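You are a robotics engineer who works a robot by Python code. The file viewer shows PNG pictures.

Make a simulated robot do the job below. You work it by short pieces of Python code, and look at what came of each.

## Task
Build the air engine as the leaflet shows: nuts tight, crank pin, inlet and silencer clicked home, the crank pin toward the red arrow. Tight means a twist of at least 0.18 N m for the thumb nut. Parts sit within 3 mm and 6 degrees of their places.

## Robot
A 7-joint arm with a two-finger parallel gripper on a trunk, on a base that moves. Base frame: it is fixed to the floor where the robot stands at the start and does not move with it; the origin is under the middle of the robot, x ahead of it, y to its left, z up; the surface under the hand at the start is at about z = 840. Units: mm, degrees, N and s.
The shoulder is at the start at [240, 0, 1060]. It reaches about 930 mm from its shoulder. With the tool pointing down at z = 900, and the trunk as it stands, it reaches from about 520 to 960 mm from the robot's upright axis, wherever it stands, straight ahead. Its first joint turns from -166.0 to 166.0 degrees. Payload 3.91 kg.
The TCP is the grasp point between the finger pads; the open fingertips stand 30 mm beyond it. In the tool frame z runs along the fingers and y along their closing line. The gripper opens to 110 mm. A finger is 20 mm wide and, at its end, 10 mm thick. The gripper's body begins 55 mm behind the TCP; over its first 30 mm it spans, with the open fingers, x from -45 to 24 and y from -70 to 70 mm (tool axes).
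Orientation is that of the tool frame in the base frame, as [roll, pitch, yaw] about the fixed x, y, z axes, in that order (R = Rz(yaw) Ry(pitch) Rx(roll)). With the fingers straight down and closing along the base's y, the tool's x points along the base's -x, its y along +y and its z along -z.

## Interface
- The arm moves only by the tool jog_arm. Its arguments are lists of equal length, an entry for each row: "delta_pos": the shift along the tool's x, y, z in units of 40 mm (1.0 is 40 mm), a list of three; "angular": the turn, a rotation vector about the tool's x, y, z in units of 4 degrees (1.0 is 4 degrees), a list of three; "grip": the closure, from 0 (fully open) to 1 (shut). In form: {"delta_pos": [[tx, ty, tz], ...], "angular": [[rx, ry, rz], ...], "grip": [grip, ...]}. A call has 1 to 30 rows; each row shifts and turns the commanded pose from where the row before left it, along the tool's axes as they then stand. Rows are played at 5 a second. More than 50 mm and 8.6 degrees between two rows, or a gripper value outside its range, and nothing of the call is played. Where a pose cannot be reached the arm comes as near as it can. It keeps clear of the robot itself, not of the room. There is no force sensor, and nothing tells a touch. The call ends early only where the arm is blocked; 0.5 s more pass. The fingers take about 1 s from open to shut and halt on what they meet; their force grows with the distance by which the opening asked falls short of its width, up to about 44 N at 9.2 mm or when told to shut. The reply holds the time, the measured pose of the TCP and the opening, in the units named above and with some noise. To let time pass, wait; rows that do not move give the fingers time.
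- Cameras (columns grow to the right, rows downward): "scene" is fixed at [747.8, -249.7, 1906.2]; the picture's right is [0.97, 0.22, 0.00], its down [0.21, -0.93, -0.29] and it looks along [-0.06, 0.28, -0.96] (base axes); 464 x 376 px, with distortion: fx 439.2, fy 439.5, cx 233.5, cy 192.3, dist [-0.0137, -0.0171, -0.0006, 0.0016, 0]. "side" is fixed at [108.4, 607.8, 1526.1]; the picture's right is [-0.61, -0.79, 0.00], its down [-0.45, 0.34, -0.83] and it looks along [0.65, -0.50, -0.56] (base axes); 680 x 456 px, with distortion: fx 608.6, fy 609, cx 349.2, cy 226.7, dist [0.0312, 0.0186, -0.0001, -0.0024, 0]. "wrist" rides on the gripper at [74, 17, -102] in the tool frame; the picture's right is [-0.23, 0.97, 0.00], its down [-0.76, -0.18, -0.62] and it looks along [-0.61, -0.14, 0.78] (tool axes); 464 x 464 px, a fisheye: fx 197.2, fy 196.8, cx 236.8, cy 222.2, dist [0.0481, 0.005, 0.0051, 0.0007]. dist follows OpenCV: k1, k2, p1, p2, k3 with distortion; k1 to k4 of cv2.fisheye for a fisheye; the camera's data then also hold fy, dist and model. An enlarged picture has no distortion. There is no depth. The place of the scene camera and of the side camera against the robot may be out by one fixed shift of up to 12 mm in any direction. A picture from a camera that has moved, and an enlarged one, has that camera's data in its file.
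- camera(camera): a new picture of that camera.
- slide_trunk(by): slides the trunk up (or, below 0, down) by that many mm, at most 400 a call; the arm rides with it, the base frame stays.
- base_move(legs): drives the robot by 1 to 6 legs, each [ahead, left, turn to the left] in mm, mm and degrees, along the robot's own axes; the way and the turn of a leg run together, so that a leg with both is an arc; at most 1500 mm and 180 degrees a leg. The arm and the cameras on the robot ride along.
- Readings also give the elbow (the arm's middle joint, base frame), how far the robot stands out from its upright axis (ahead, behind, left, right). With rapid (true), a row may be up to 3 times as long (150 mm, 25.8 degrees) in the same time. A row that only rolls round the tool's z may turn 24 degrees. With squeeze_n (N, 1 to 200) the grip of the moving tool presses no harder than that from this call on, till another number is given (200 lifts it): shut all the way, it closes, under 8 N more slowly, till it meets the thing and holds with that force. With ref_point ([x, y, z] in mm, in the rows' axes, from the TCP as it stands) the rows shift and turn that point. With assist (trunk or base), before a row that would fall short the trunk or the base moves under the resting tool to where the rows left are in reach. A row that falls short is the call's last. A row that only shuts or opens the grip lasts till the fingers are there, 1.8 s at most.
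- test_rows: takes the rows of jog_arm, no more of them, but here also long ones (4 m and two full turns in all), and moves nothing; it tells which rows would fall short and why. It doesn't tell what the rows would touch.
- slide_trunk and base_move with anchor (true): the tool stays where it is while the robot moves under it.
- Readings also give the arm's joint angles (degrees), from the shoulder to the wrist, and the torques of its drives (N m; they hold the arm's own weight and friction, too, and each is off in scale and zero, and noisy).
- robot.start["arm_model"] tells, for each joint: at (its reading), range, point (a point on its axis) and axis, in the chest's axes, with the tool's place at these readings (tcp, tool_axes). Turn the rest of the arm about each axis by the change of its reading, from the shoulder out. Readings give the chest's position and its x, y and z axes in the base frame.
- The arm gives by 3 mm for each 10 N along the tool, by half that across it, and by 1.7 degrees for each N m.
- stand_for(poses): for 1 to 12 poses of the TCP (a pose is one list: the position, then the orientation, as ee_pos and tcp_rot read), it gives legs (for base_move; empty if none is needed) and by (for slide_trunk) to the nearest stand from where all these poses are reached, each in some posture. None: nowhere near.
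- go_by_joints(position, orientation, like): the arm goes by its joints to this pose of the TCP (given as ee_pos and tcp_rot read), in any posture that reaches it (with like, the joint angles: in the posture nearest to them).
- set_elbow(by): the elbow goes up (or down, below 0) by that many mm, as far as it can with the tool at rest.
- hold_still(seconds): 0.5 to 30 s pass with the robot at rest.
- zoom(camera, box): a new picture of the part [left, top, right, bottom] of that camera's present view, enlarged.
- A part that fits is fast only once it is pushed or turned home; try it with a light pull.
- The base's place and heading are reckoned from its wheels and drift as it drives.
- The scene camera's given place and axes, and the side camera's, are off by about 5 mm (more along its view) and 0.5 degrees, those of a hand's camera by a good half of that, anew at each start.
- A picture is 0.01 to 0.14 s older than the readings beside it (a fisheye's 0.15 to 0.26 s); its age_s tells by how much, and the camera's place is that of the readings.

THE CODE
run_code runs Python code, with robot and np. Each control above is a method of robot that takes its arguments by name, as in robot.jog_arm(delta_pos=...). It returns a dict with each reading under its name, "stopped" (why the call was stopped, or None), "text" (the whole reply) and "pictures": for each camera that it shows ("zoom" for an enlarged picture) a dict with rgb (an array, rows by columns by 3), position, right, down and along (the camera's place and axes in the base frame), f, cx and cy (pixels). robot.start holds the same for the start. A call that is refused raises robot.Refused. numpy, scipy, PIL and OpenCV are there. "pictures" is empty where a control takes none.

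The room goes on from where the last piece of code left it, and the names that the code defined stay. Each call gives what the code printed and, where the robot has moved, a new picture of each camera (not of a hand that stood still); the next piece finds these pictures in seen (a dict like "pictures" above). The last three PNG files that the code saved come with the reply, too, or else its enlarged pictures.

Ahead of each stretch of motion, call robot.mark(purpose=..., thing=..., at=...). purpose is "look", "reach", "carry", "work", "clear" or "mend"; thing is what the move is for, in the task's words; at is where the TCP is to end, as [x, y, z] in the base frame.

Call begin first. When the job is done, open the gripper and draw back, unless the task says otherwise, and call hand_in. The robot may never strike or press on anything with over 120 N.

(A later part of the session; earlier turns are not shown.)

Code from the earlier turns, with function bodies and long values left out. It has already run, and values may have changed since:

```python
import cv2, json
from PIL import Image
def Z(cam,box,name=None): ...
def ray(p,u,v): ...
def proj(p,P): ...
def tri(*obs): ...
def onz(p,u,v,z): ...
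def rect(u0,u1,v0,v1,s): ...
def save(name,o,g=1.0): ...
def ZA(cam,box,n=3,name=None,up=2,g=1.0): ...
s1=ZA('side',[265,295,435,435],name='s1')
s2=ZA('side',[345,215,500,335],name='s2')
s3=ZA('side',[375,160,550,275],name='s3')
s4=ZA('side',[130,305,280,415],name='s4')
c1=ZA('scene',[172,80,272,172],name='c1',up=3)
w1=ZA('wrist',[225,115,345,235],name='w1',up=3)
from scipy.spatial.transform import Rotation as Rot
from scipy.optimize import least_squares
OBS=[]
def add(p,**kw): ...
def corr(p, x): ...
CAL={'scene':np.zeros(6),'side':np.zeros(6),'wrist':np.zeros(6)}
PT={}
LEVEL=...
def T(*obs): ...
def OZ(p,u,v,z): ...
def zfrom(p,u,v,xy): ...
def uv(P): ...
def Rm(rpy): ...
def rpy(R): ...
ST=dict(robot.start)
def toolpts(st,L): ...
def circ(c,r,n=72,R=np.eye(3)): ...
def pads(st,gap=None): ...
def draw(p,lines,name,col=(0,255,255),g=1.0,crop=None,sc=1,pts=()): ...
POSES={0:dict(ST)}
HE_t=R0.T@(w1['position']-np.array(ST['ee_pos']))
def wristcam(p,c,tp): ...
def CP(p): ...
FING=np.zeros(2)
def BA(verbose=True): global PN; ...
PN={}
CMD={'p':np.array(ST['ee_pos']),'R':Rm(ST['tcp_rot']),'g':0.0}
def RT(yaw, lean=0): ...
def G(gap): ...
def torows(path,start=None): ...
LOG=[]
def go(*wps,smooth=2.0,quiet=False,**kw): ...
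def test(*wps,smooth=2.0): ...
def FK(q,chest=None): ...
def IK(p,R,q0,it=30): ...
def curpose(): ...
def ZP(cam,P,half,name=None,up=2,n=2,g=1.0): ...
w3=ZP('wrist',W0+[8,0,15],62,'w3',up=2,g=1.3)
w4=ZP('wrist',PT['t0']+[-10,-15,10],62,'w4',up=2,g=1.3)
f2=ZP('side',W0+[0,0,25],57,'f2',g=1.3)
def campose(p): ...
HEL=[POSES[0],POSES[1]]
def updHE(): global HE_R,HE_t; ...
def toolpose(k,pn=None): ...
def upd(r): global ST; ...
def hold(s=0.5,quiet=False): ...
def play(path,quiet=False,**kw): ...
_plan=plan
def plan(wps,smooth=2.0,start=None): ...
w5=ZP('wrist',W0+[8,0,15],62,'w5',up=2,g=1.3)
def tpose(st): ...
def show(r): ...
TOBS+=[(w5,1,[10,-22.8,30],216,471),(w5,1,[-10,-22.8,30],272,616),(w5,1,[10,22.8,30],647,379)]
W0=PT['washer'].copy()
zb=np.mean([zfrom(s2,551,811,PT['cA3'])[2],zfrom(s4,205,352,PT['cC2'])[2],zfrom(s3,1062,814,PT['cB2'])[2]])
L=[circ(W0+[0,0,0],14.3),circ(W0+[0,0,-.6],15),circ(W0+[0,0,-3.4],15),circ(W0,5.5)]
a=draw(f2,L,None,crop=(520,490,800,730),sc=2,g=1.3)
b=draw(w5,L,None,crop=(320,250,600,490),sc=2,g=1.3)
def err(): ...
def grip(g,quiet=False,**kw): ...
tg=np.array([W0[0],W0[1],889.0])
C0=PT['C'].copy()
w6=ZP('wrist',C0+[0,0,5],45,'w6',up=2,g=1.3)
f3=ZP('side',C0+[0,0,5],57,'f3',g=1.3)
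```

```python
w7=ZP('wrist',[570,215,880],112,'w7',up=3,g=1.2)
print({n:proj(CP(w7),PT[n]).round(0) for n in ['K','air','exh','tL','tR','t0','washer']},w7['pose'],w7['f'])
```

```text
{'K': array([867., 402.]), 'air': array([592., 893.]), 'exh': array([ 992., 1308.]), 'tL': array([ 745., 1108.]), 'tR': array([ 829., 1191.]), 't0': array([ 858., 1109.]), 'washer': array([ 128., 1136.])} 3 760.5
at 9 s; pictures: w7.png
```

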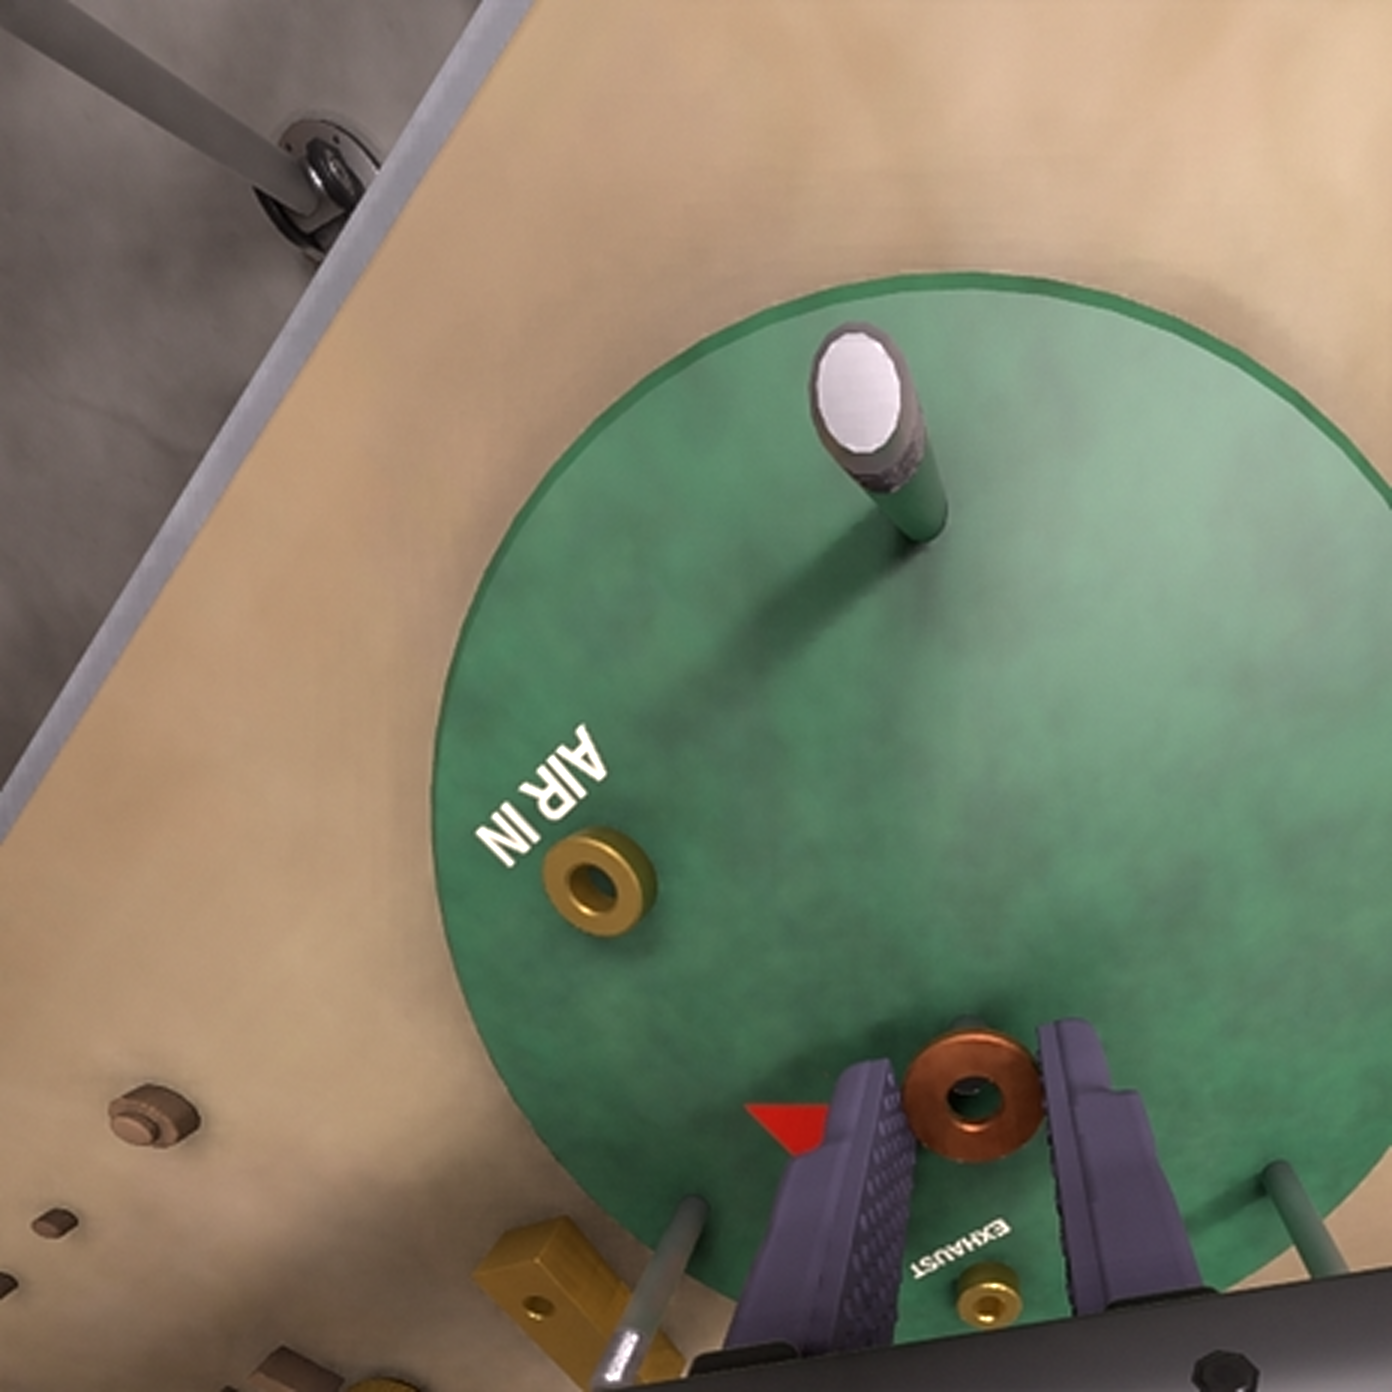

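```python
add(w7,K=(859,393),air=(593,886),exh=(989,1306),tL=(744,1104),washer=(131,1128),cylA=(539,1307),peg1=(49,1226))
add(f3,K=(1015,638),tL=(1040,389),air=(1324,593))
TOBS+=[(w6,3,[10,-13.4,30],268,418),(w6,3,[10,13.4,30],641,338),(f3,3,[10,-13.4,30],828,451),(f3,3,[10,13.4,30],626,547)]
SIGP=np.array([1,1,1,.12,.12,.12])
BA();print(PN)
for k in (0,1,3):
    s=POSES[k];p,R=tpose(s);print(k,s['cam'][0]-(p+R@HE_t))
for n in ['washer','C','S','B','K','t0','cylA','crank']: print(n,PT[n])
X,r_=T((w6,485,529),(f3,680,413));print('washer top centre',X,r_)
tp=toolpose(3);print(tp[0],tp[1].T@(X-tp[0]))
C0=PT['C'].copy();ZP0=PT['t0'][2]
L=[circ(X,13.3),circ(X-[0,0,.7],14),circ(X-[0,0,3.3],14),circ(X-[0,0,.7],5.5),(circ([C0[0],C0[1],ZP0],5),(255,255,0)),(circ(C0-[0,0,1.2],5),(255,255,0))]
a=draw(f3,L,None,crop=(540,320,860,640),sc=2,g=1.3);b=draw(w6,L,None,crop=(270,280,696,706),sc=640/426,g=1.3)
Image.fromarray(np.hstack([a,b])).save('o1.png')
```

```text
{'scene': array([ 4.58,  3.44,  4.42,  0.4 , -0.07, -0.55]), 'side': array([-4.16, -4.61,  0.24,  0.1 , -0.06, -0.01]), 'wrist': array([ 2.3 ,  1.88,  2.21,  0.16, -0.04, -0.14])} [-0.23  0.82] rms 0.69 tool 1.37
big [] []
{0: array([-0.29,  0.54, -0.15,  0.12,  0.05,  0.02]), 1: array([-0.51, -0.67,  0.06,  0.04, -0.04, -0.08]), 3: array([ 0.71,  0.11,  0.12, -0.22,  0.05,  0.08])}
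0 [ 0.55 -0.07 -0.08]
1 [-0.55  0.12  0.07]
3 [ 1.9   0.12 -0.1 ]
washer [567.99  20.47 863.66]
C [607.03 229.12 884.97]
S [631.39 144.76 927.49]
B [668.05 292.61 937.01]
K [521.69 250.44 945.96]
t0 [616.62 197.65 866.59]
cylA [646.7   86.36 872.21]
crank [759.33 -70.15 868.5 ]
washer top centre [605.7 231.3 900.4] [0.1 0.1]
[605.61 230.91 924.52] [ 0.01  0.36 24.12]
at 9 s; pictures: o1.png
```

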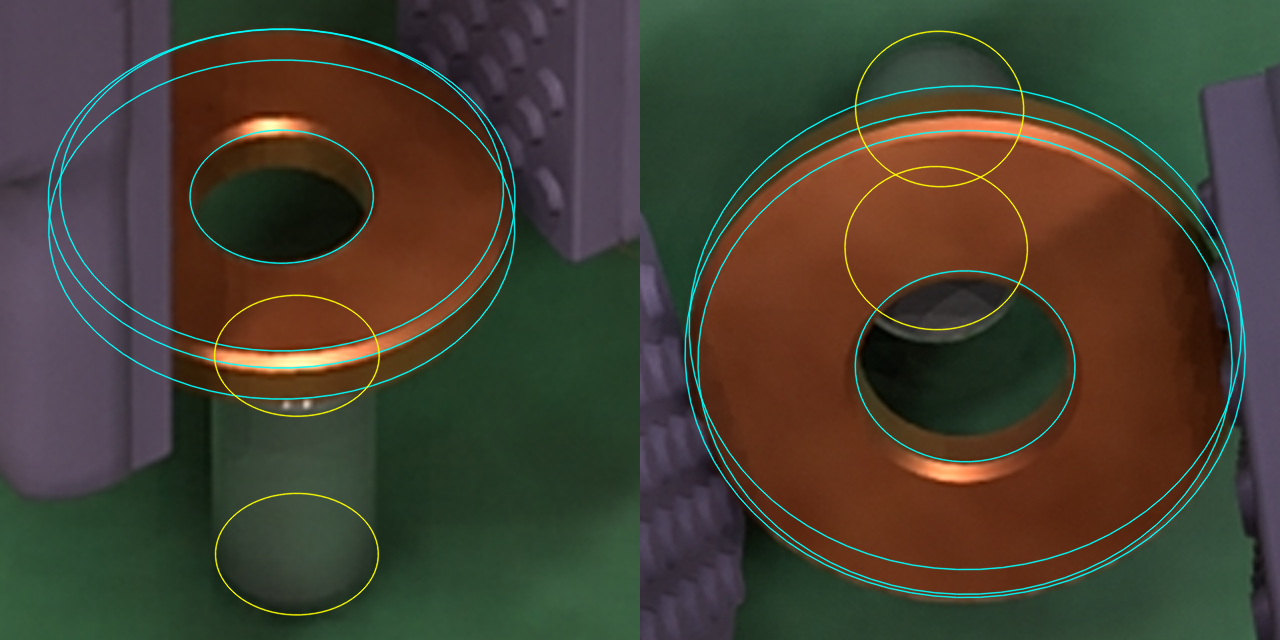

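```python
u=proj(CP(w6),C0)+[0,7.6];add(w6,C=u)
u=proj(CP(f3),C0)+[-1.5,0];add(f3,C=u)
_corr=corr
def corr(p,x):
    q=_corr(p,x)
    if len(x)>6:
        q['f']=p['f']*(1+x[6]/100)
        if 'fy' in p: q['fy']=p['fy']*(1+x[6]/100)
    return q
for k in CAL: CAL[k]=np.r_[CAL[k],0]
def BA(verbose=True):
    names=sorted({o[1] for o in OBS}); names=[n for n in names if len({(o[0]['cam'],o[0].get('pose') if o[0]['cam']=='wrist' else 0) for o in OBS if o[1]==n})>1]
    ob=[o for o in OBS if o[1] in names]
    poses=sorted({o[0]['pose'] for o in ob if o[0]['cam']=='wrist'}|{t[1] for t in TOBS})
    X0=[PT[n] if n in PT else T(*[(o[0],o[2],o[3]) for o in ob if o[1]==n])[0] for n in names]
    x0=np.concatenate([CAL['scene'],CAL['side'],CAL['wrist'],FING,np.ravel([PN.get(k,np.zeros(6)) for k in poses]),np.ravel(X0)])
    ix={n:i for i,n in enumerate(names)};n0=23+6*len(poses)
    pics={}
    for j,o in enumerate(ob): pics.setdefault(id(o[0]),[o[0],[]])[1].append(j)
    UVo=np.array([o[2:4] for o in ob]);IX=np.array([ix[o[1]] for o in ob])
    def res(x,split=False):
        c={'scene':x[:7],'side':x[7:14],'wrist':x[14:21]};fg=x[21:23];pn=x[23:n0].reshape(-1,6);X=x[n0:].reshape(-1,3)
        tp={k:toolpose(k,pn[i]) for i,k in enumerate(poses)}
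        cache={}
        def cam(p):
            if id(p) not in cache: cache[id(p)]=wristcam(p,c['wrist'],tp[p['pose']]) if p['cam']=='wrist' else corr(p,c[p['cam']])
            return cache[id(p)]
        e=np.zeros((len(ob),2))
        for p,js in pics.values(): e[js]=proj(cam(p),X[IX[js]])-UVo[js]
        et=np.array([proj(cam(p),tp[k][0]+tp[k][1]@(np.array(L)+np.array([np.sign(L[0])*fg[0],np.sign(L[1])*fg[1],0])))-[u,v] for p,k,L,u,v in TOBS])
        if split: return e,et
        r=[e.ravel()/1.0,et.ravel()/2.0,(fg-[-.2,.7])/.4,c['scene']/np.array([9,9,9,.5,.5,.5,.5]),c['side']/np.array([9,9,9,.5,.5,.5,.5]),c['wrist']/np.array([2.5,2.5,2.5,.3,.3,.3,.5]),(pn/SIGP).ravel()]
        for L in LEVEL:
            z=X[[ix[n] for n in L if n in ix],2]; r.append((z-z.mean())/0.15)
        return np.concatenate(r)
    s=least_squares(res,x0,loss='soft_l1',f_scale=2,x_scale='jac',max_nfev=30)
    x=s.x;CAL['scene'],CAL['side'],CAL['wrist']=x[:7],x[7:14],x[14:21];FING[:]=x[21:23]
    PN.update(zip(poses,x[23:n0].reshape(-1,6)))
    for n,X in zip(names,x[n0:].reshape(-1,3)): PT[n]=X
    e,et=res(x,True)
    if verbose:
        print({k:v.round(2) for k,v in CAL.items()},FING,'rms',np.sqrt((e**2).mean()).round(2),'tool',np.sqrt((et**2).mean()).round(2))
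        print('big',[(o[0]['cam'],o[0].get('pose'),o[1],ee.round(1).tolist()) for o,ee in zip(ob,e) if np.abs(ee).max()>2.5],[(t[0]['cam'],t[1],t[2],ee.round(1).tolist()) for t,ee in zip(TOBS,et) if np.abs(ee).max()>4])
BA();print(PN)
for n in ['washer','C','S','B','K','t0','cylA','crank']: print(n,PT[n])
X,r_=T((w6,485,529),(f3,680,413));print('washer top centre',X,r_)
tp=toolpose(3);print(tp[0],tp[1].T@(X-tp[0]))
```

```text
{'scene': array([ 4.8 ,  3.7 ,  2.94,  0.39, -0.07, -0.53, -0.  ]), 'side': array([-4.45, -4.76, -0.32,  0.1 , -0.05,  0.01, -0.05]), 'wrist': array([ 2.34,  1.87,  2.27,  0.16, -0.05, -0.14, -0.05])} [-0.25  0.84] rms 0.72 tool 1.3
big [('wrist', 0, 'C', [0.1, 2.8]), ('wrist', 0, 'pin', [-0.8, 2.6]), ('wrist', 0, 'lc2', [-0.0, -2.7]), ('wrist', 3, 'air', [-0.1, 3.0])] []
{0: array([-0.36,  0.53,  0.09,  0.12,  0.03,  0.01]), 1: array([-0.46, -0.88, -0.01,  0.06, -0.05, -0.11]), 3: array([ 0.74,  0.29, -0.09, -0.27,  0.1 ,  0.13])}
washer [568.11  20.24 863.45]
C [607.51 229.13 884.81]
S [631.67 144.67 927.32]
B [668.44 292.71 936.9 ]
K [521.78 250.57 945.92]
t0 [616.9  197.66 866.34]
cylA [646.98  86.19 871.97]
crank [759.73 -70.62 868.27]
washer top centre [605.5 231.6 900.7] [0.2 0.2]
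[605.64 231.09 924.31] [ 0.23  0.49 23.61]
at 9 s; pictures: none, as the robot has not moved
```

```python
oc=[o for o in OBS if o[1]=='C' and o[0].get('pose')==3]
Cx,_=T(*[(o[0],o[2],o[3]) for o in oc]);print(Cx)
d=(Cx+PT['C'])/2-X;d[2]=0;print(d)
ee=lambda: np.array(ST['ee_pos'])
tg=ee()+d
def to(p,z=None,v=10,k=1.0,n=0,smooth=1.0,quiet=False,**kw):
    p=np.array(p,float)
    if z is not None: p[2]=z
    return go(dict(p=p-k*err(),v=v,n=n,**kw),smooth=smooth,quiet=quiet)
to(tg,915)
print(ee()-tg)
if np.linalg.norm((ee()-tg)[:2])<1.2:
    to(tg,897.6,v=6)
    print(ee()-tg)
f4=ZP('side',C0+[0,0,-5],57,'f4',g=1.3,up=1)
```

```text
[608.  228.9 884.1]
[ 2.26 -2.58  0.  ]
t 9.8 pos [607.9 227.2 915.2] err [-0.87  0.16  0.63] [ 0.28 -0.23 -0.1 ] cam [ 0.5  0.6 -0.9] gap 26.8 q [27.4, 98.3, -86.3, 117.0, -81.0, 89.5, -85.1] tq [-0.38, 18.05, 9.64, -0.34, -0.17, 0.06, -0.03] elb [571.8, -128.8, 1116.0] 
[ 0.74 -1.02 -9.2 ]
at 10 s; pictures: scene, wrist, side, f4.png
```

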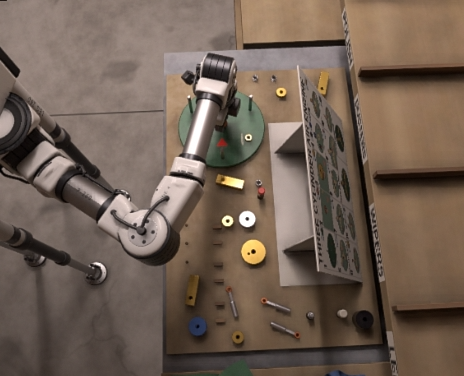

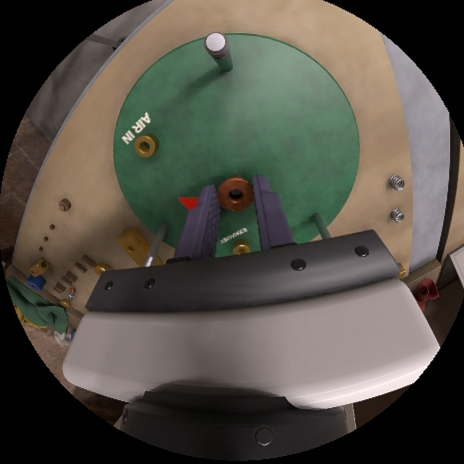

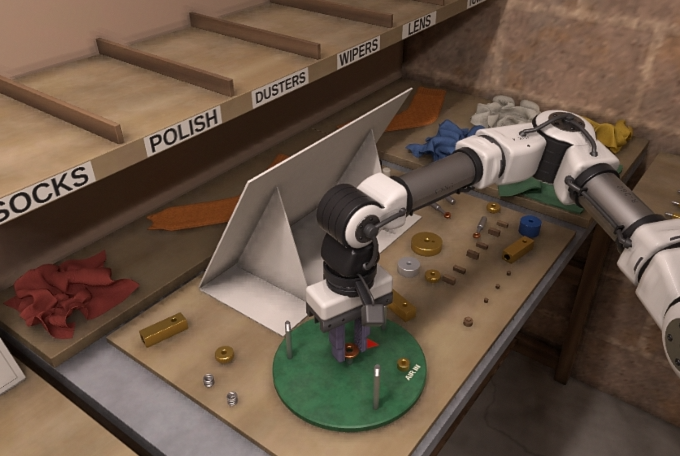

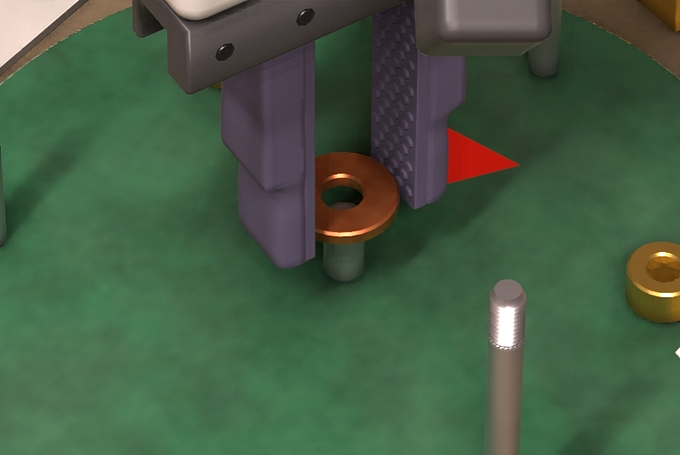

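```python
w8=ZP('wrist',C0+[0,0,2],39,None,up=2,g=1.3);f4=ZP('side',C0,57,None,g=1.3)
k=w8['pose'];PN[k]=PN[3].copy();tp3=toolpose(3);Wt=tp3[1].T@(X-tp3[0]);tp=toolpose(k);X2=tp[0]+tp[1]@Wt
C0=Cx
L=[circ(X2,13.3),circ(X2-[0,0,3.3],14),circ(X2-[0,0,.7],5.5),(circ([C0[0],C0[1],ZP0],5),(255,255,0)),(circ(C0-[0,0,1.2],5),(255,255,0)),(circ(C0,3.8),(255,255,0))]
a=draw(f4,L,None,crop=(520,260,840,580),sc=2,g=1.5);b=draw(w8,L,None,crop=(250,250,676,676),sc=640/426,g=1.5)
Image.fromarray(np.hstack([a,b])).save('o1.png');print(X2)
```

```text
[608.5 228.  891.5]
at 10 s; pictures: o1.png
```

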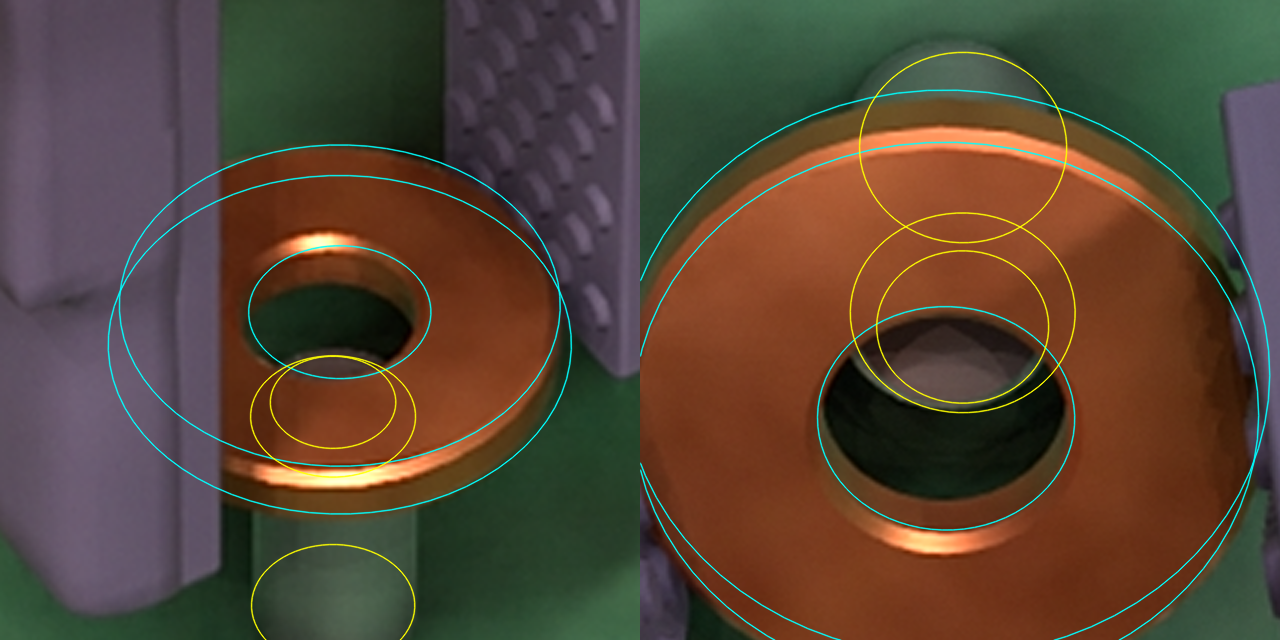

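```python
def rel(d,v=10,n=0,smooth=1.0,quiet=False,**kw): return go(dict(p=CMD['p']+np.array(d,float),v=v,n=n,**kw),smooth=smooth,quiet=quiet)
go(dict(p=CMD['p']+[-.5,.1,-2.5],v=4),dict(p=CMD['p']+[-.5,.1,-17.3],v=7),smooth=1)
f4=ZP('side',C0+[0,0,-5],57,'f4',g=1.3,up=1)
print(ee()[2])
```

```text
t 11.0 pos [607.1 229.1 902.6] err [-1.17  1.96  5.33] [ 0.26 -0.43 -0.2 ] cam [1.3 0.9 1.9] gap 25.9 q [27.4, 97.5, -87.6, 117.5, -82.6, 88.4, -84.6] tq [1.03, 13.97, 3.66, 1.07, 0.17, 0.63, -0.13] elb [573.7, -132.7, 1110.4] 
902.6
at 11 s; pictures: scene, wrist, side, f4.png
```

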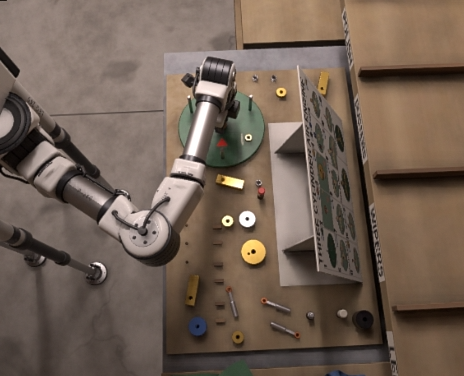

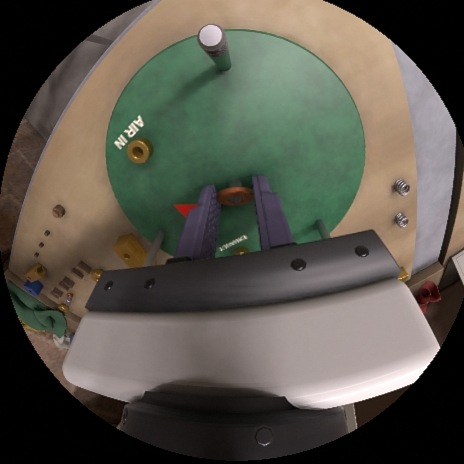

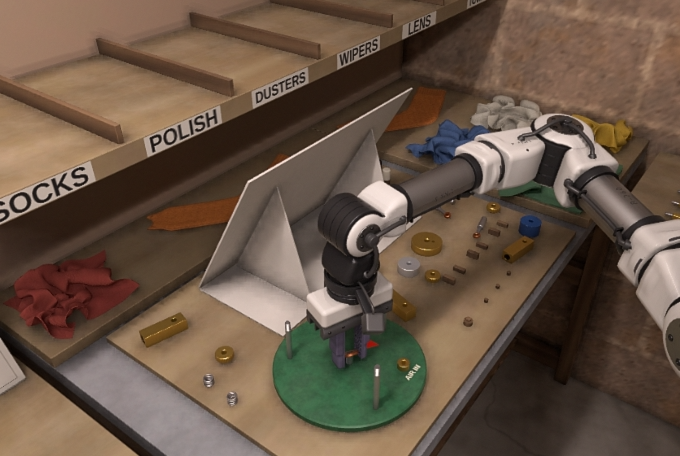

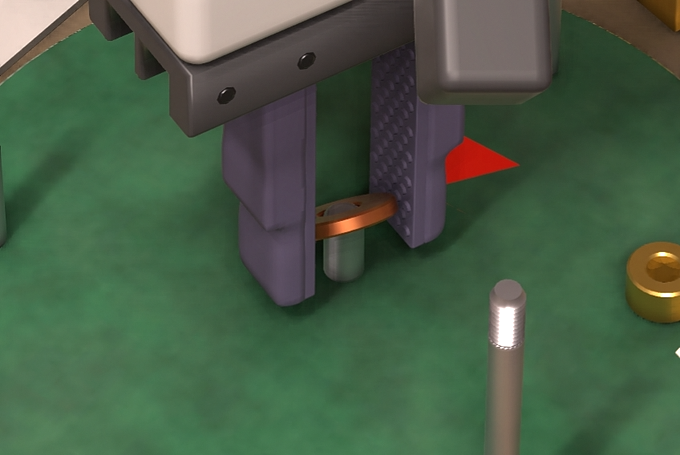

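```python
w9=ZP('wrist',C0+[0,0,-2],39,None,up=2,g=1.3);f5=ZP('side',C0,57,None,g=1.3)
k=w9['pose'];PN[k]=PN[3].copy()
L=[(circ([C0[0],C0[1],ZP0],5),(255,255,0)),(circ(C0-[0,0,1.2],5),(255,255,0))]
a=draw(f5,L,None,crop=(520,260,840,580),sc=2,g=1.7);b=draw(w9,[],None,crop=(250,250,676,676),sc=640/426,g=1.7)
Image.fromarray(np.hstack([a,b])).save('o1.png')
```

```text
at 11 s; pictures: o1.png
```

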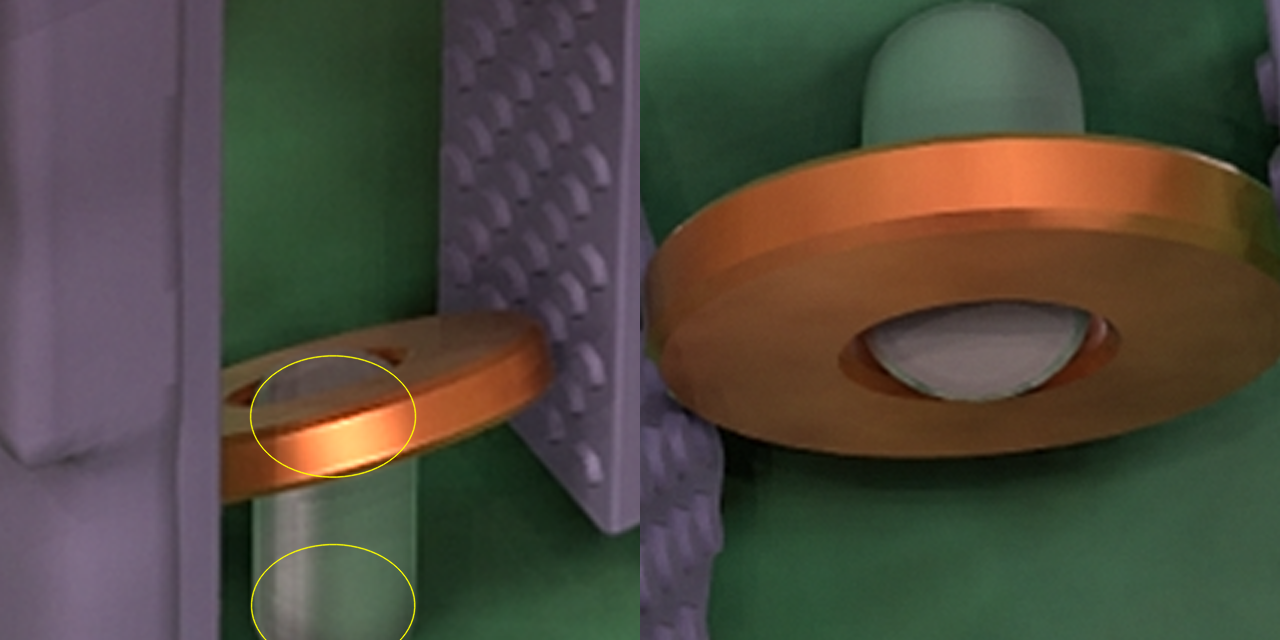

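```python
robot.mark(purpose='mend',thing='washer',at=[597,229,911])
xt=CMD['R'][:,0]
go(dict(p=CMD['p']+[0,0,18],v=10),dict(p=CMD['p']+[0,0,18.5]+10*xt,v=8),smooth=1)
hold()
w9=ZP('wrist',C0+[-5,0,6],45,None,up=2,g=1.3);f5=ZP('side',C0,57,None,g=1.3)
k=w9['pose'];PN[k]=PN[3].copy()
a=draw(f5,L,None,crop=(500,200,900,600),sc=2,g=1.7);b=draw(w9,L,None,crop=(200,200,733,733),sc=800/533,g=1.7)
Image.fromarray(np.hstack([a,b])).save('o1.png')
```

```text
t 12.2 pos [597.1 227.7 916.9] err [-1.21 -0.31  1.13] [-0.   0.  -0.1] cam [ 0.8  1.5 -1.4] gap 25.9 q [27.4, 98.5, -86.0, 118.7, -80.7, 89.3, -83.5] tq [0.18, 17.92, 10.09, -0.23, -0.04, 0.05, -0.05] elb [572.7, -132.7, 1118.2] 
t 12.7 pos [597.3 227.6 916.8] err [-1.01 -0.41  1.03] [-0.   0.  -0.1] cam [ 0.9  1.6 -1.2] gap 25.9 q [27.5, 98.5, -86.0, 118.6, -80.7, 89.3, -83.5] tq [-0.03, 17.21, 10.01, -0.49, -0.15, 0.07, -0.03] elb [572.7, -132.7, 1118.2]
at 13 s; pictures: scene, wrist, side, o1.png
```

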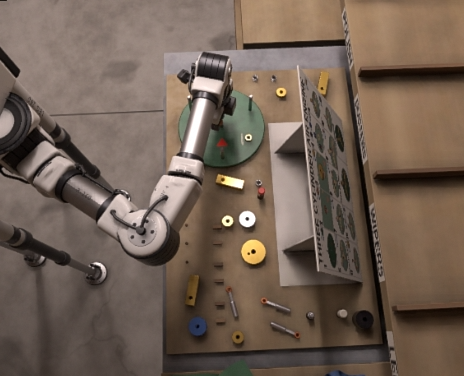

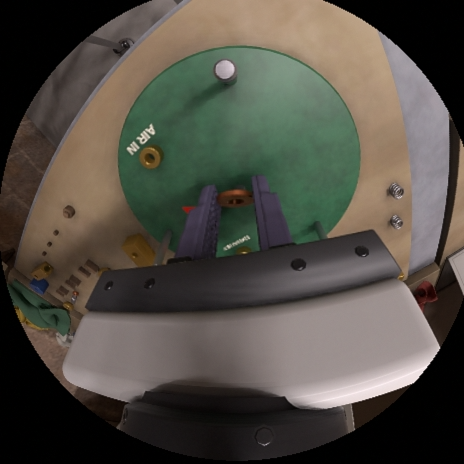

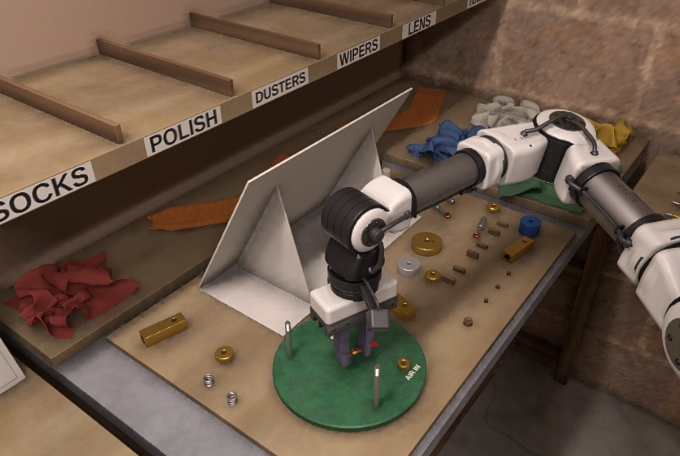

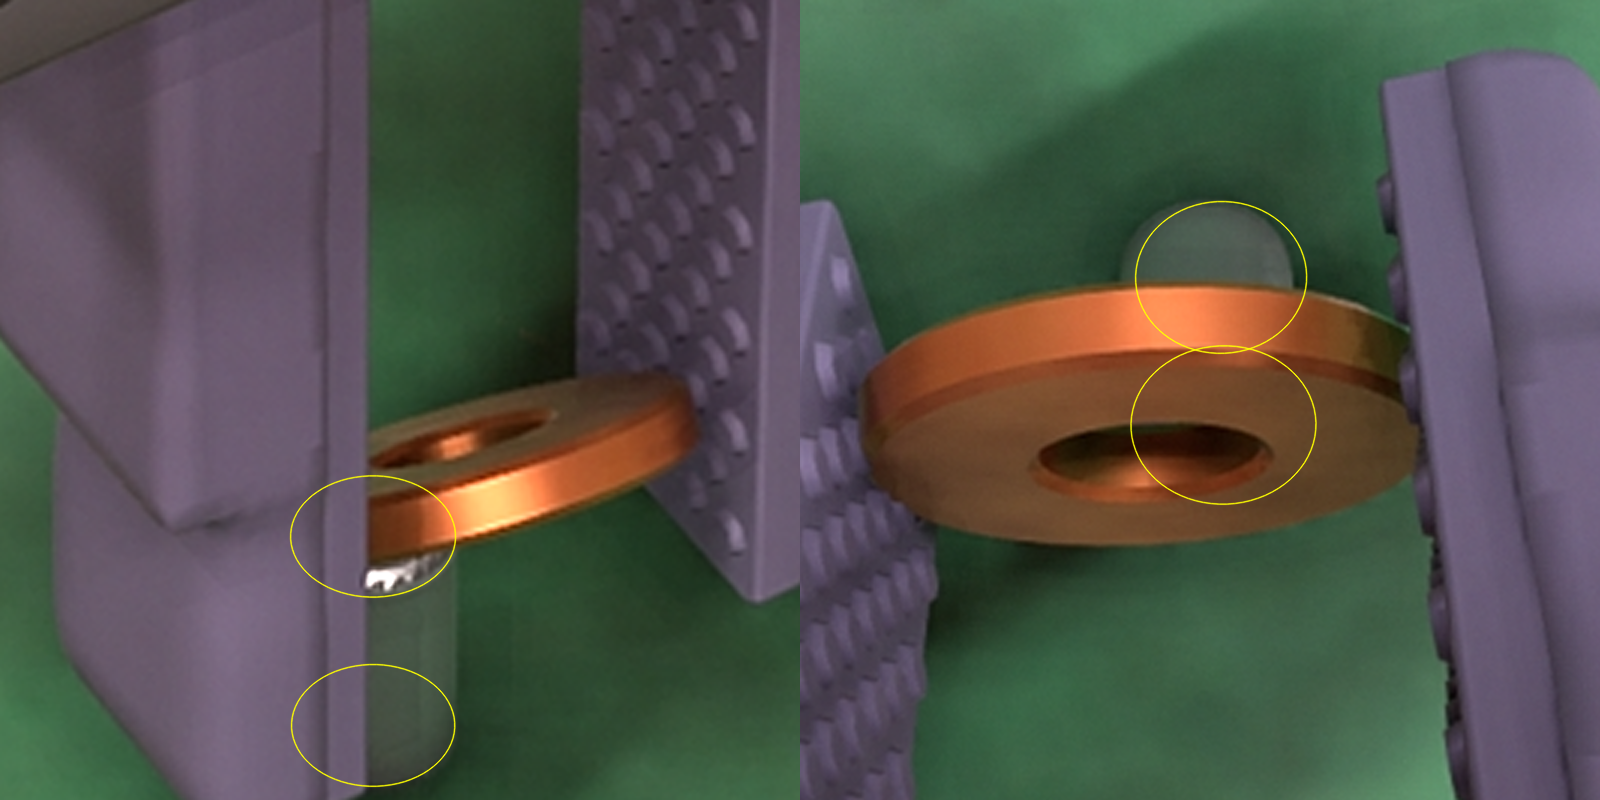

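```python
from scipy.ndimage import map_coordinates, gaussian_filter
class Obj:
    def __init__(s,name,p,R=None,prof=None,box=None,rings=(),polys=(),tool=False,sil=True,parts=()):
        s.name=name;s.p=np.array(p,float);s.R=np.eye(3) if R is None else np.array(R);s.prof=prof;s.box=box;s.rings=list(rings);s.polys=list(polys);s.tool=tool;s.sil=sil;s.parts=list(parts)
    def world(s,tp,d=None):
        p,R=s.p,s.R
        if d is not None: p=p+d[:3];R=Rot.from_rotvec(np.radians(d[3:])).as_matrix()@R
        return (tp[0]+tp[1]@p,tp[1]@R) if s.tool else (p,R)
    def subs(s):
        yield s,np.zeros(3),np.eye(3)
        for o in s.parts: yield o,o.p,o.R
    def cloud(s):
        if s.prof is not None: return np.vstack([circ([0,0,z],r,96)[:-1] for r,z in s.prof])
        if s.box is not None:
            lo,hi=s.box;return np.array([[x,y,z] for x in(lo[0],hi[0]) for y in(lo[1],hi[1]) for z in(lo[2],hi[2])],float)
    def hit(s,o,d):
        # rays o+t d (local), t in (0,1): does it pass through the solid
        if s.box is not None:
            lo=np.array(s.box[0])+.25;hi=np.array(s.box[1])-.25
            with np.errstate(all='ignore'): a=(lo-o)/d;b=(hi-o)/d
            t0=np.minimum(a,b).max(1);t1=np.maximum(a,b).min(1);return (t0<t1)&(t1>0)&(t0<1)
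        if s.prof is not None:
            pr=np.array(s.prof,float);r=pr[:,0].max();zz=pr[pr[:,0]>r-1e-6,1];out=np.zeros(len(d),bool)
            for rr,z0,z1 in ((r-.25,zz.min()+.1,zz.max()-.1),(pr[:,0].min()-.25,pr[:,1].min()+.15,pr[:,1].max()-.15)):
                A=(d[:,:2]**2).sum(1);B=(o[:,:2]*d[:,:2]).sum(1);Cc=(o[:,:2]**2).sum(1)-rr*rr;D=B*B-A*Cc;sq=np.sqrt(np.maximum(D,0))
                with np.errstate(all='ignore'): a=(z0-o[:,2])/d[:,2];b=(z1-o[:,2])/d[:,2]
                t0=np.maximum((-B-sq)/A,np.minimum(a,b));t1=np.minimum((-B+sq)/A,np.maximum(a,b));out|=(D>0)&(t0<t1)&(t1>0)&(t0<1)
            return out
        return np.zeros(len(d),bool)
def revprof(r,z0,z1,c0=0.01,c1=0.01): return [(r-c0,z0),(r,z0+c0),(r,z1-c1),(r-c1,z1)]
def handobjs(gap):
    g=gap/2;o=[]
    for s in(-1,1):
        for (y0,y1,z0,z1) in((0,12,-60,31),(0,16,-60,9)):
            ys=sorted([s*(g+y0-.3),s*(g+y1)]);o.append(Obj('fing',[0,0,0],box=([-10.6,ys[0],z0],[10.6,ys[1],z1]),tool=True))
    o.append(Obj('body',[0,0,0],box=([-26,-66,-115],[25.5,66,-53]),tool=True));o.append(Obj('b2',[0,0,0],box=([-47,-30,-115],[0,30,-60]),tool=True))
    o.append(Obj('wr',[0,0,0],prof=revprof(50,-255,-110),tool=True))
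    return o
CAMBOX=Obj('cam',[84,19,-110],box=([-24,-22,-24],[24,22,24]),tool=True)
def samples(ob,pic,q,tp,occ,step=5):
    p0,R0=ob.world(tp);Ls=[]
    for s,sp,sR in ob.subs():
        def dens(a,b):
            ua,ub=proj(q,p0+np.array([a,b])@R0.T);n=int(min(300,max(1,round(np.linalg.norm(ua-ub)/step))))
            t=(np.arange(n)+.5)/n;return a+(b-a)*t[:,None],np.tile((b-a)/np.linalg.norm(b-a),(n,1))
        cl=s.cloud()
        if cl is not None and s.sil:
            cl=sp+cl@sR.T;W_=p0+cl@R0.T
            if ((W_-q['position'])@q['along']).min()>15:
                h=cv2.convexHull(proj(q,W_).astype(np.float32),returnPoints=False).ravel()
                for i,j in zip(h,np.roll(h,-1)):
                    if np.linalg.norm(cl[i]-cl[j])>0.12: Ls.append(dens(cl[i],cl[j]))
        for ring in s.rings:
            r,z=ring[:2];c=[ring[2],ring[3],z] if len(ring)>2 else [0,0,z];n=int(max(32,r*4));C_=sp+circ(c,r,n)@sR.T
            Ls.append((C_[:-1],(np.roll(C_[:-1],-1,0)-np.roll(C_[:-1],1,0))/(2*2*np.pi*r/n)))
        for pl in s.polys:
            pl=sp+np.array(pl,float)@sR.T
            for a,b in zip(pl[:-1],pl[1:]): Ls.append(dens(a,b))
    if not Ls: return np.zeros((0,3)),np.zeros((0,3))
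    L=np.vstack([l[0] for l in Ls]);Tn=np.vstack([l[1] for l in Ls]);W_=p0+L@R0.T
    u=proj(q,W_);h,w=pic['rgb'].shape[:2];ok=(u[:,0]>12)&(u[:,0]<w-12)&(u[:,1]>12)&(u[:,1]<h-12)&((W_-q['position'])@q['along']>15)
    for o in occ+([CAMBOX] if pic['cam']!='wrist' and pic.get('hand',True) else []):
        po,Ro=o.world(tp)
        for s,sp,sR in o.subs():
            Rr=Ro@sR;pp=po+Ro@sp;ok&=~s.hit((W_-pp)@Rr,(q['position']-W_)@Rr)
    for (x0,y0,x1,y1) in pic.get('mask',[]): ok&=~((u[:,0]>x0)&(u[:,0]<x1)&(u[:,1]>y0)&(u[:,1]<y1))
    return L[ok],Tn[ok]
def snap(pic,u,nrm,rad):
    if 'sm' not in pic: pic['sm']=gaussian_filter(np.sqrt(pic['rgb'].astype(np.float32)+4),(1,1,0))
    t=np.arange(-rad-1,rad+1.01,.5);X=u[:,None,:]+t[None,:,None]*nrm[:,None,:];tn=nrm[:,::-1]*[1,-1]
    pr=sum(np.stack([map_coordinates(pic['sm'][...,c],[X[...,1]+k*tn[:,1:2],X[...,0]+k*tn[:,:1]],order=1,mode='nearest') for c in range(3)],-1) for k in(-1.5,0,1.5))/3
    g=np.linalg.norm(pr[:,2:]-pr[:,:-2],axis=2);t=t[1:-1]
    pk=(g[:,1:-1]>=g[:,2:])&(g[:,1:-1]>=g[:,:-2]);sc=np.sqrt(g[:,1:-1])*pk*np.exp(-.5*(t[1:-1]/(rad*.7))**2);i=sc.argmax(1)+1;a=np.arange(len(u))
    y0,y1,y2=g[a,i-1],g[a,i],g[a,i+1];dd=np.clip(.5*(y0-y2)/np.minimum(y0-2*y1+y2,-1e-6),-.5,.5)
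    return t[i]+.5*dd,np.clip((y1-.06)/.2,0,1)*(sc.max(1)>0)
def fit(pics,objs,free,occ=(),sigt=(.8,.8,.8,.15,.15,.15),rads=(10,6,4,3),verbose=True):
    # free: {obj: 6 sigmas}; the hand's pose is refined too when sigt is given
    ks=sorted({p['pose'] for p in pics if 'pose' in p and p.get('hand',True)});fo=list(free)
    kt=ks if sigt is not None else []
    sig=np.maximum(np.concatenate([free[o] for o in fo]+[sigt for k in kt]),1e-4);x=np.zeros(len(sig))
    for i,k in enumerate(kt): x[6*(len(fo)+i):6*(len(fo)+i+1)]=PN.get(k,np.zeros(6))
    prior=np.zeros(len(sig))
    def state(x):
        tps={k:toolpose(k,x[6*(len(fo)+kt.index(k)):][:6] if k in kt else None) for k in ks}
        return tps,[wristcam(p,CAL['wrist'],tps[p['pose']]) if p['cam']=='wrist' else CP(p) for p in pics]
    base={o:(o.p.copy(),o.R.copy()) for o in fo}
    def setx(x):
        for i,o in enumerate(fo): d=x[6*i:6*i+6];o.p=base[o][0]+d[:3];o.R=Rot.from_rotvec(np.radians(d[3:])).as_matrix()@base[o][1]
    I3=(np.zeros(3),np.eye(3))
    for rad in rads:
        setx(x);tps,qs=state(x);M=[]
        for ip,(p,q) in enumerate(zip(pics,qs)):
            hand='pose' in p and p.get('hand',True);p['hand']=hand;tp=tps[p['pose']] if hand else I3
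            oc=[o for o in list(objs)+list(occ) if hand or not o.tool]+(handobjs(POSES[p['pose']]['finger_gap']) if hand else [])
            for o in objs:
                if o.tool and not hand: continue
                L,Tn=samples(o,p,q,tp,oc)
                if len(L)<3: continue
                p0,R0=o.world(tp);u=proj(q,p0+L@R0.T);t=proj(q,p0+(L+.05*Tn)@R0.T)-u;t/=np.linalg.norm(t,axis=1)[:,None]+1e-12;n=t[:,::-1]*[1,-1]
                d,w=snap(p,u,n,rad);M.append((ip,o,L,u+d[:,None]*n,n,w*min(1,np.sqrt(60/len(L)))))
        def res(x,split=False):
            setx(x);tps,qs=state(x);r=[]
            for ip,o,L,um,n,w in M:
                p0,R0=o.world(tps[pics[ip]['pose']] if pics[ip]['hand'] else I3);e=((proj(qs[ip],p0+L@R0.T)-um)*n).sum(1)
                if split: r.append(e);continue
                c=max(1.2,rad/3);r.append(w*np.sign(e)*c*np.sqrt(np.log1p((e/c)**2))/2.5)
            return r if split else np.concatenate(r+[(x-prior)/sig])
        s=least_squares(res,x,x_scale=np.minimum(sig,1),max_nfev=12);x=s.x
    setx(x)
    for i,k in enumerate(kt): PN[k]=x[6*(len(fo)+i):6*(len(fo)+i+1)].copy()
    if verbose:
        print('fit',[(pics[m[0]]['cam'][:2],m[1].name,len(e),round(float(np.median(np.abs(e))),1)) for m,e in zip(M,res(x,True))]);setx(x)
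        for o in fo: print(' ',o.name,o.p.round(2),'rpy',rpy(o.R).round(1))
        for k in kt: print('  hand',k,PN[k].round(2))
def over(pic,objs,P,half,size=640,g=1.4,occ=()):
    q=CP(pic);hand='pose' in pic and pic.get('hand',True);tp=toolpose(pic['pose']) if hand else (np.zeros(3),np.eye(3))
    P=np.array(P,float);c=proj(q,P);hp=half*q['f']/((P-q['position'])@q['along']);sc=size/(2*hp)
    A=np.array([[sc,0,size/2-sc*c[0]],[0,sc,size/2-sc*c[1]]]);im=cv2.warpAffine(np.clip(pic['rgb']*g,0,255).astype(np.uint8),A,(size,size),flags=cv2.INTER_CUBIC)
    oc=[o for o in list(objs)+list(occ) if hand or not o.tool]+(handobjs(POSES[pic['pose']]['finger_gap']) if hand else [])
    pic['hand']=hand
    for o in objs:
        if o.tool and not hand: continue
        L,_=samples(o,pic,q,tp,oc);p0,R0=o.world(tp)
        if len(L):
            for u in proj(q,p0+L@R0.T)@A[:,:2].T+A[:,2]: cv2.circle(im,(int(round(u[0]*16)),int(round(u[1]*16))),12,(0,255,255) if o.tool else (255,255,0),-1,cv2.LINE_AA,4)
    pic['A']=A
    return im
def out(name,*ims): Image.fromarray(np.hstack(ims)).save(name+'.png')
Z0=ZP0=PT['t0'][2]
def post(n,r,c,rf): h=PT[n][2]-Z0;return Obj(n,PT[n],prof=[(r,-h),(r,-c),(rf,0)],rings=[(rf,0)])
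E={'C':post('C',5,1.2,3.8),'S':post('S',4,1.2,2.8),'B':post('B',4,1.2,2.8),'K':post('K',4,1.2,2.8)}
for n in('air','exh'): E[n]=Obj(n,[*PT[n][:2],Z0+10],prof=revprof(9,-10,0,.01,.7),rings=[(4.9,0)])
E['tri']=Obj('tri',[0,0,0],polys=[[PT['t0'],PT['tL'],PT['tR'],PT['t0']]])
E['plate']=Obj('plate',[*PT['C'][:2],Z0],rings=[(110,0)])
for p in (s1,c1): p['hand']=False
out('o1',*[over(s1,E.values(),E[n].p-[0,0,4],12,400) for n in('C','K','S','air')])
out('o2',over(w7,E.values(),E['K'].p,12,400),over(w7,E.values(),E['air'].p,16,400),over(w1,E.values(),E['C'].p,120,400),over(s1,E.values(),E['C'].p+[-80,60,-18],30,400))
```

```text
at 13 s; pictures: o1.png, o2.png
```

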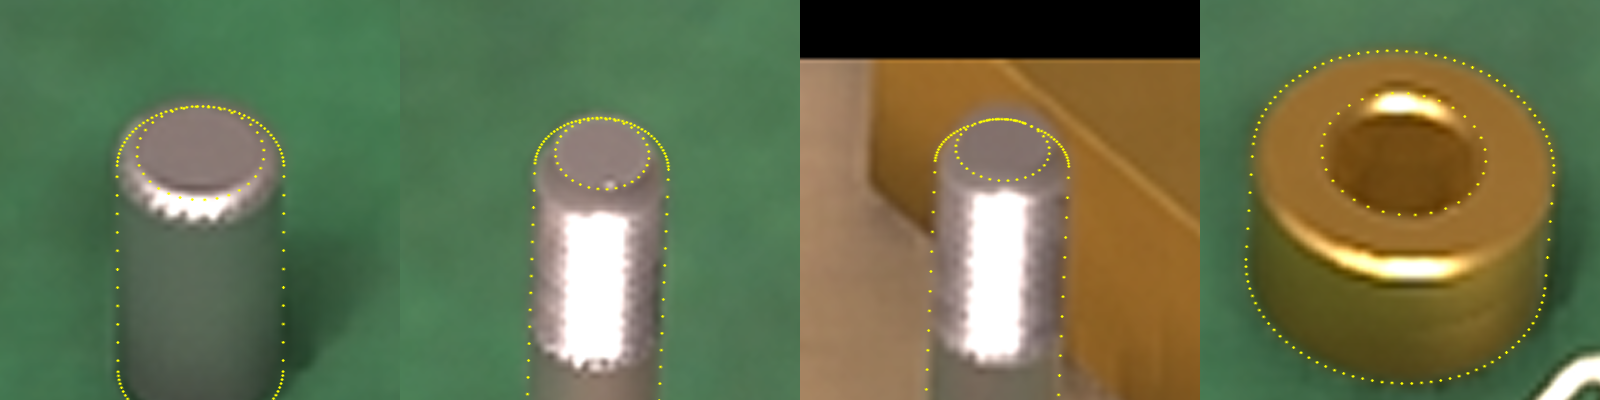

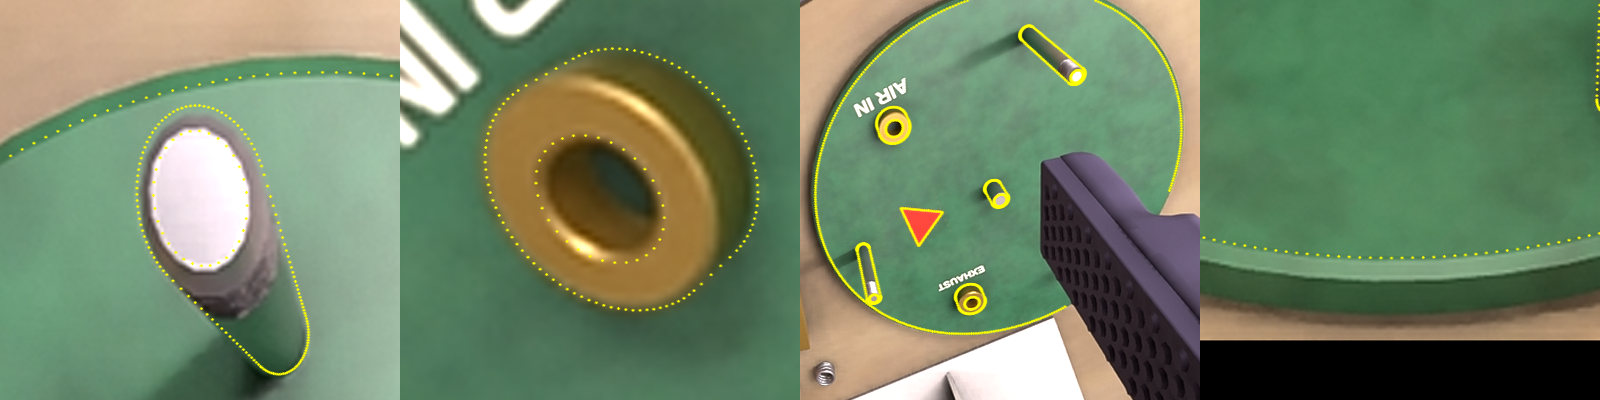

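```python
def post(n,r,c,rf): h=PT[n][2]-Z0;return Obj(n,PT[n],prof=[(r,-h),(r,-c),(rf,0)],rings=[(rf,0)])
E.update({'C':post('C',5,1.2,3.9),'S':post('S',4,2,3),'B':post('B',4,2,3),'K':post('K',4,2,3)})
E['plate'].rings=[(110.3,0)]
washer=Obj('washer',[0,0,25.6],np.diag([1,-1,-1]),prof=revprof(14,-2,2,.7,.7),rings=[(6.1,2)],tool=True)
c6=ZA('scene',[172,80,272,172],up=1)
s5=ZA('side',[290,305,404,381],up=2);s5['cam']='side';s5['pose']=curpose()
T3=(.8,.8,.8,0,0,0)
for p in (w1,w4,w7,f3,w6): p['hand']=True
fit([s1,c1,w1,w4,w7,f3,w6,s5],list(E.values())+[],{o:T3 for o in E.values()},occ=[washer],rads=(6,4,3,3))
for n in 'SBK': print(n,np.linalg.norm((E[n].p-E['C'].p)[:2]),np.degrees(np.arctan2(*(E[n].p-E['C'].p)[[1,0]])))
out('o1',*[over(s1,E.values(),E[n].p-[0,0,4],12,400) for n in('C','K','S','air')])
out('o2',over(w7,E.values(),E['K'].p,12,400),over(w7,E.values(),E['air'].p,16,400),over(w6,E.values(),E['C'].p-[0,0,6],15,400,occ=[washer]),over(w1,E.values(),E['C'].p,15,400))
```

```text
fit [('si', 'C', 152, 0.6), ('si', 'S', 206, 0.8), ('si', 'B', 220, 0.5), ('si', 'K', 234, 0.6), ('si', 'air', 140, 0.6), ('si', 'exh', 142, 0.4), ('si', 'tri', 64, 0.8), ('si', 'plate', 428, 0.7), ('sc', 'C', 142, 1.0), ('sc', 'S', 174, 0.7), ('sc', 'B', 196, 0.9), ('sc', 'K', 206, 0.8), ('sc', 'air', 136, 1.2), ('sc', 'exh', 136, 1.1), ('sc', 'tri', 80, 0.6), ('sc', 'plate', 428, 0.5), ('wr', 'C', 142, 0.8), ('wr', 'S', 182, 0.8), ('wr', 'K', 197, 0.9), ('wr', 'air', 134, 1.2), ('wr', 'exh', 136, 0.5), ('wr', 'tri', 66, 1.2), ('wr', 'plate', 378, 0.3), ('wr', 'C', 153, 0.4), ('wr', 'S', 81, 0.5), ('wr', 'B', 141, 0.4), ('wr', 'K', 68, 0.4), ('wr', 'air', 141, 0.6), ('wr', 'exh', 109, 0.3), ('wr', 'tri', 40, 0.7), ('wr', 'plate', 240, 0.2), ('wr', 'C', 44, 1.1), ('wr', 'S', 117, 1.0), ('wr',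 'B', 87, 0.4), ('wr', 'K', 174, 0.6), ('wr', 'air', 137, 0.7), ('wr', 'exh', 55, 0.3), ('wr', 'tri', 27, 1.5), ('wr', 'plate', 227, 0.5), ('si', 'C', 83, 1.2), ('si', 'B', 8, 0.4), ('si', 'K', 180, 0.6), ('si', 'air', 89, 0.7), ('si', 'exh', 4, 1.2), ('si', 'tri', 13, 0.3), ('si', 'plate', 24, 0.4), ('wr', 'C', 44, 0.5), ('wr', 'tri', 17, 0.3), ('si', 'C', 19, 0.9), ('si', 'B', 76, 0.2), ('si', 'K', 145, 0.5), ('si', 'air', 71, 0.6), ('si', 'plate', 20, 0.3)]
  C [607.61 229.17 885.08] rpy [0. 0. 0.]
  S [631.68 144.48 927.51] rpy [ 0.  0. -0.]
  B [668.77 292.63 936.96] rpy [ 0. -0. -0.]
  K [521.84 250.51 945.81] rpy [ 0. -0. -0.]
  air [553.12 172.87 876.12] rpy [0. 0. 0.]
  exh [683.57 210.17 876.4 ] rpy [-0.  0.  0.]
  tri [-0.09  0.03 -0.15] rpy [-0. -0.  0.]
  plate [607.56 229.18 865.83] rpy [ 0.  0. -0.]
  hand 0 [-0.31  0.23 -0.02  0.17  0.07  0.04]
  hand 1 [-0.29 -1.01  0.44  0.04  0.2   0.  ]
  hand 3 [0.77 0.35 0.45 0.   0.26 0.08]
  hand 6 [0. 0. 0. 0. 0. 0.]
S 88.04352529607844 -74.13152781614565
B 88.13913530746596 46.05994051218288
K 88.38539469252734 166.02651622419845
at 13 s; pictures: o1.png, o2.png
```

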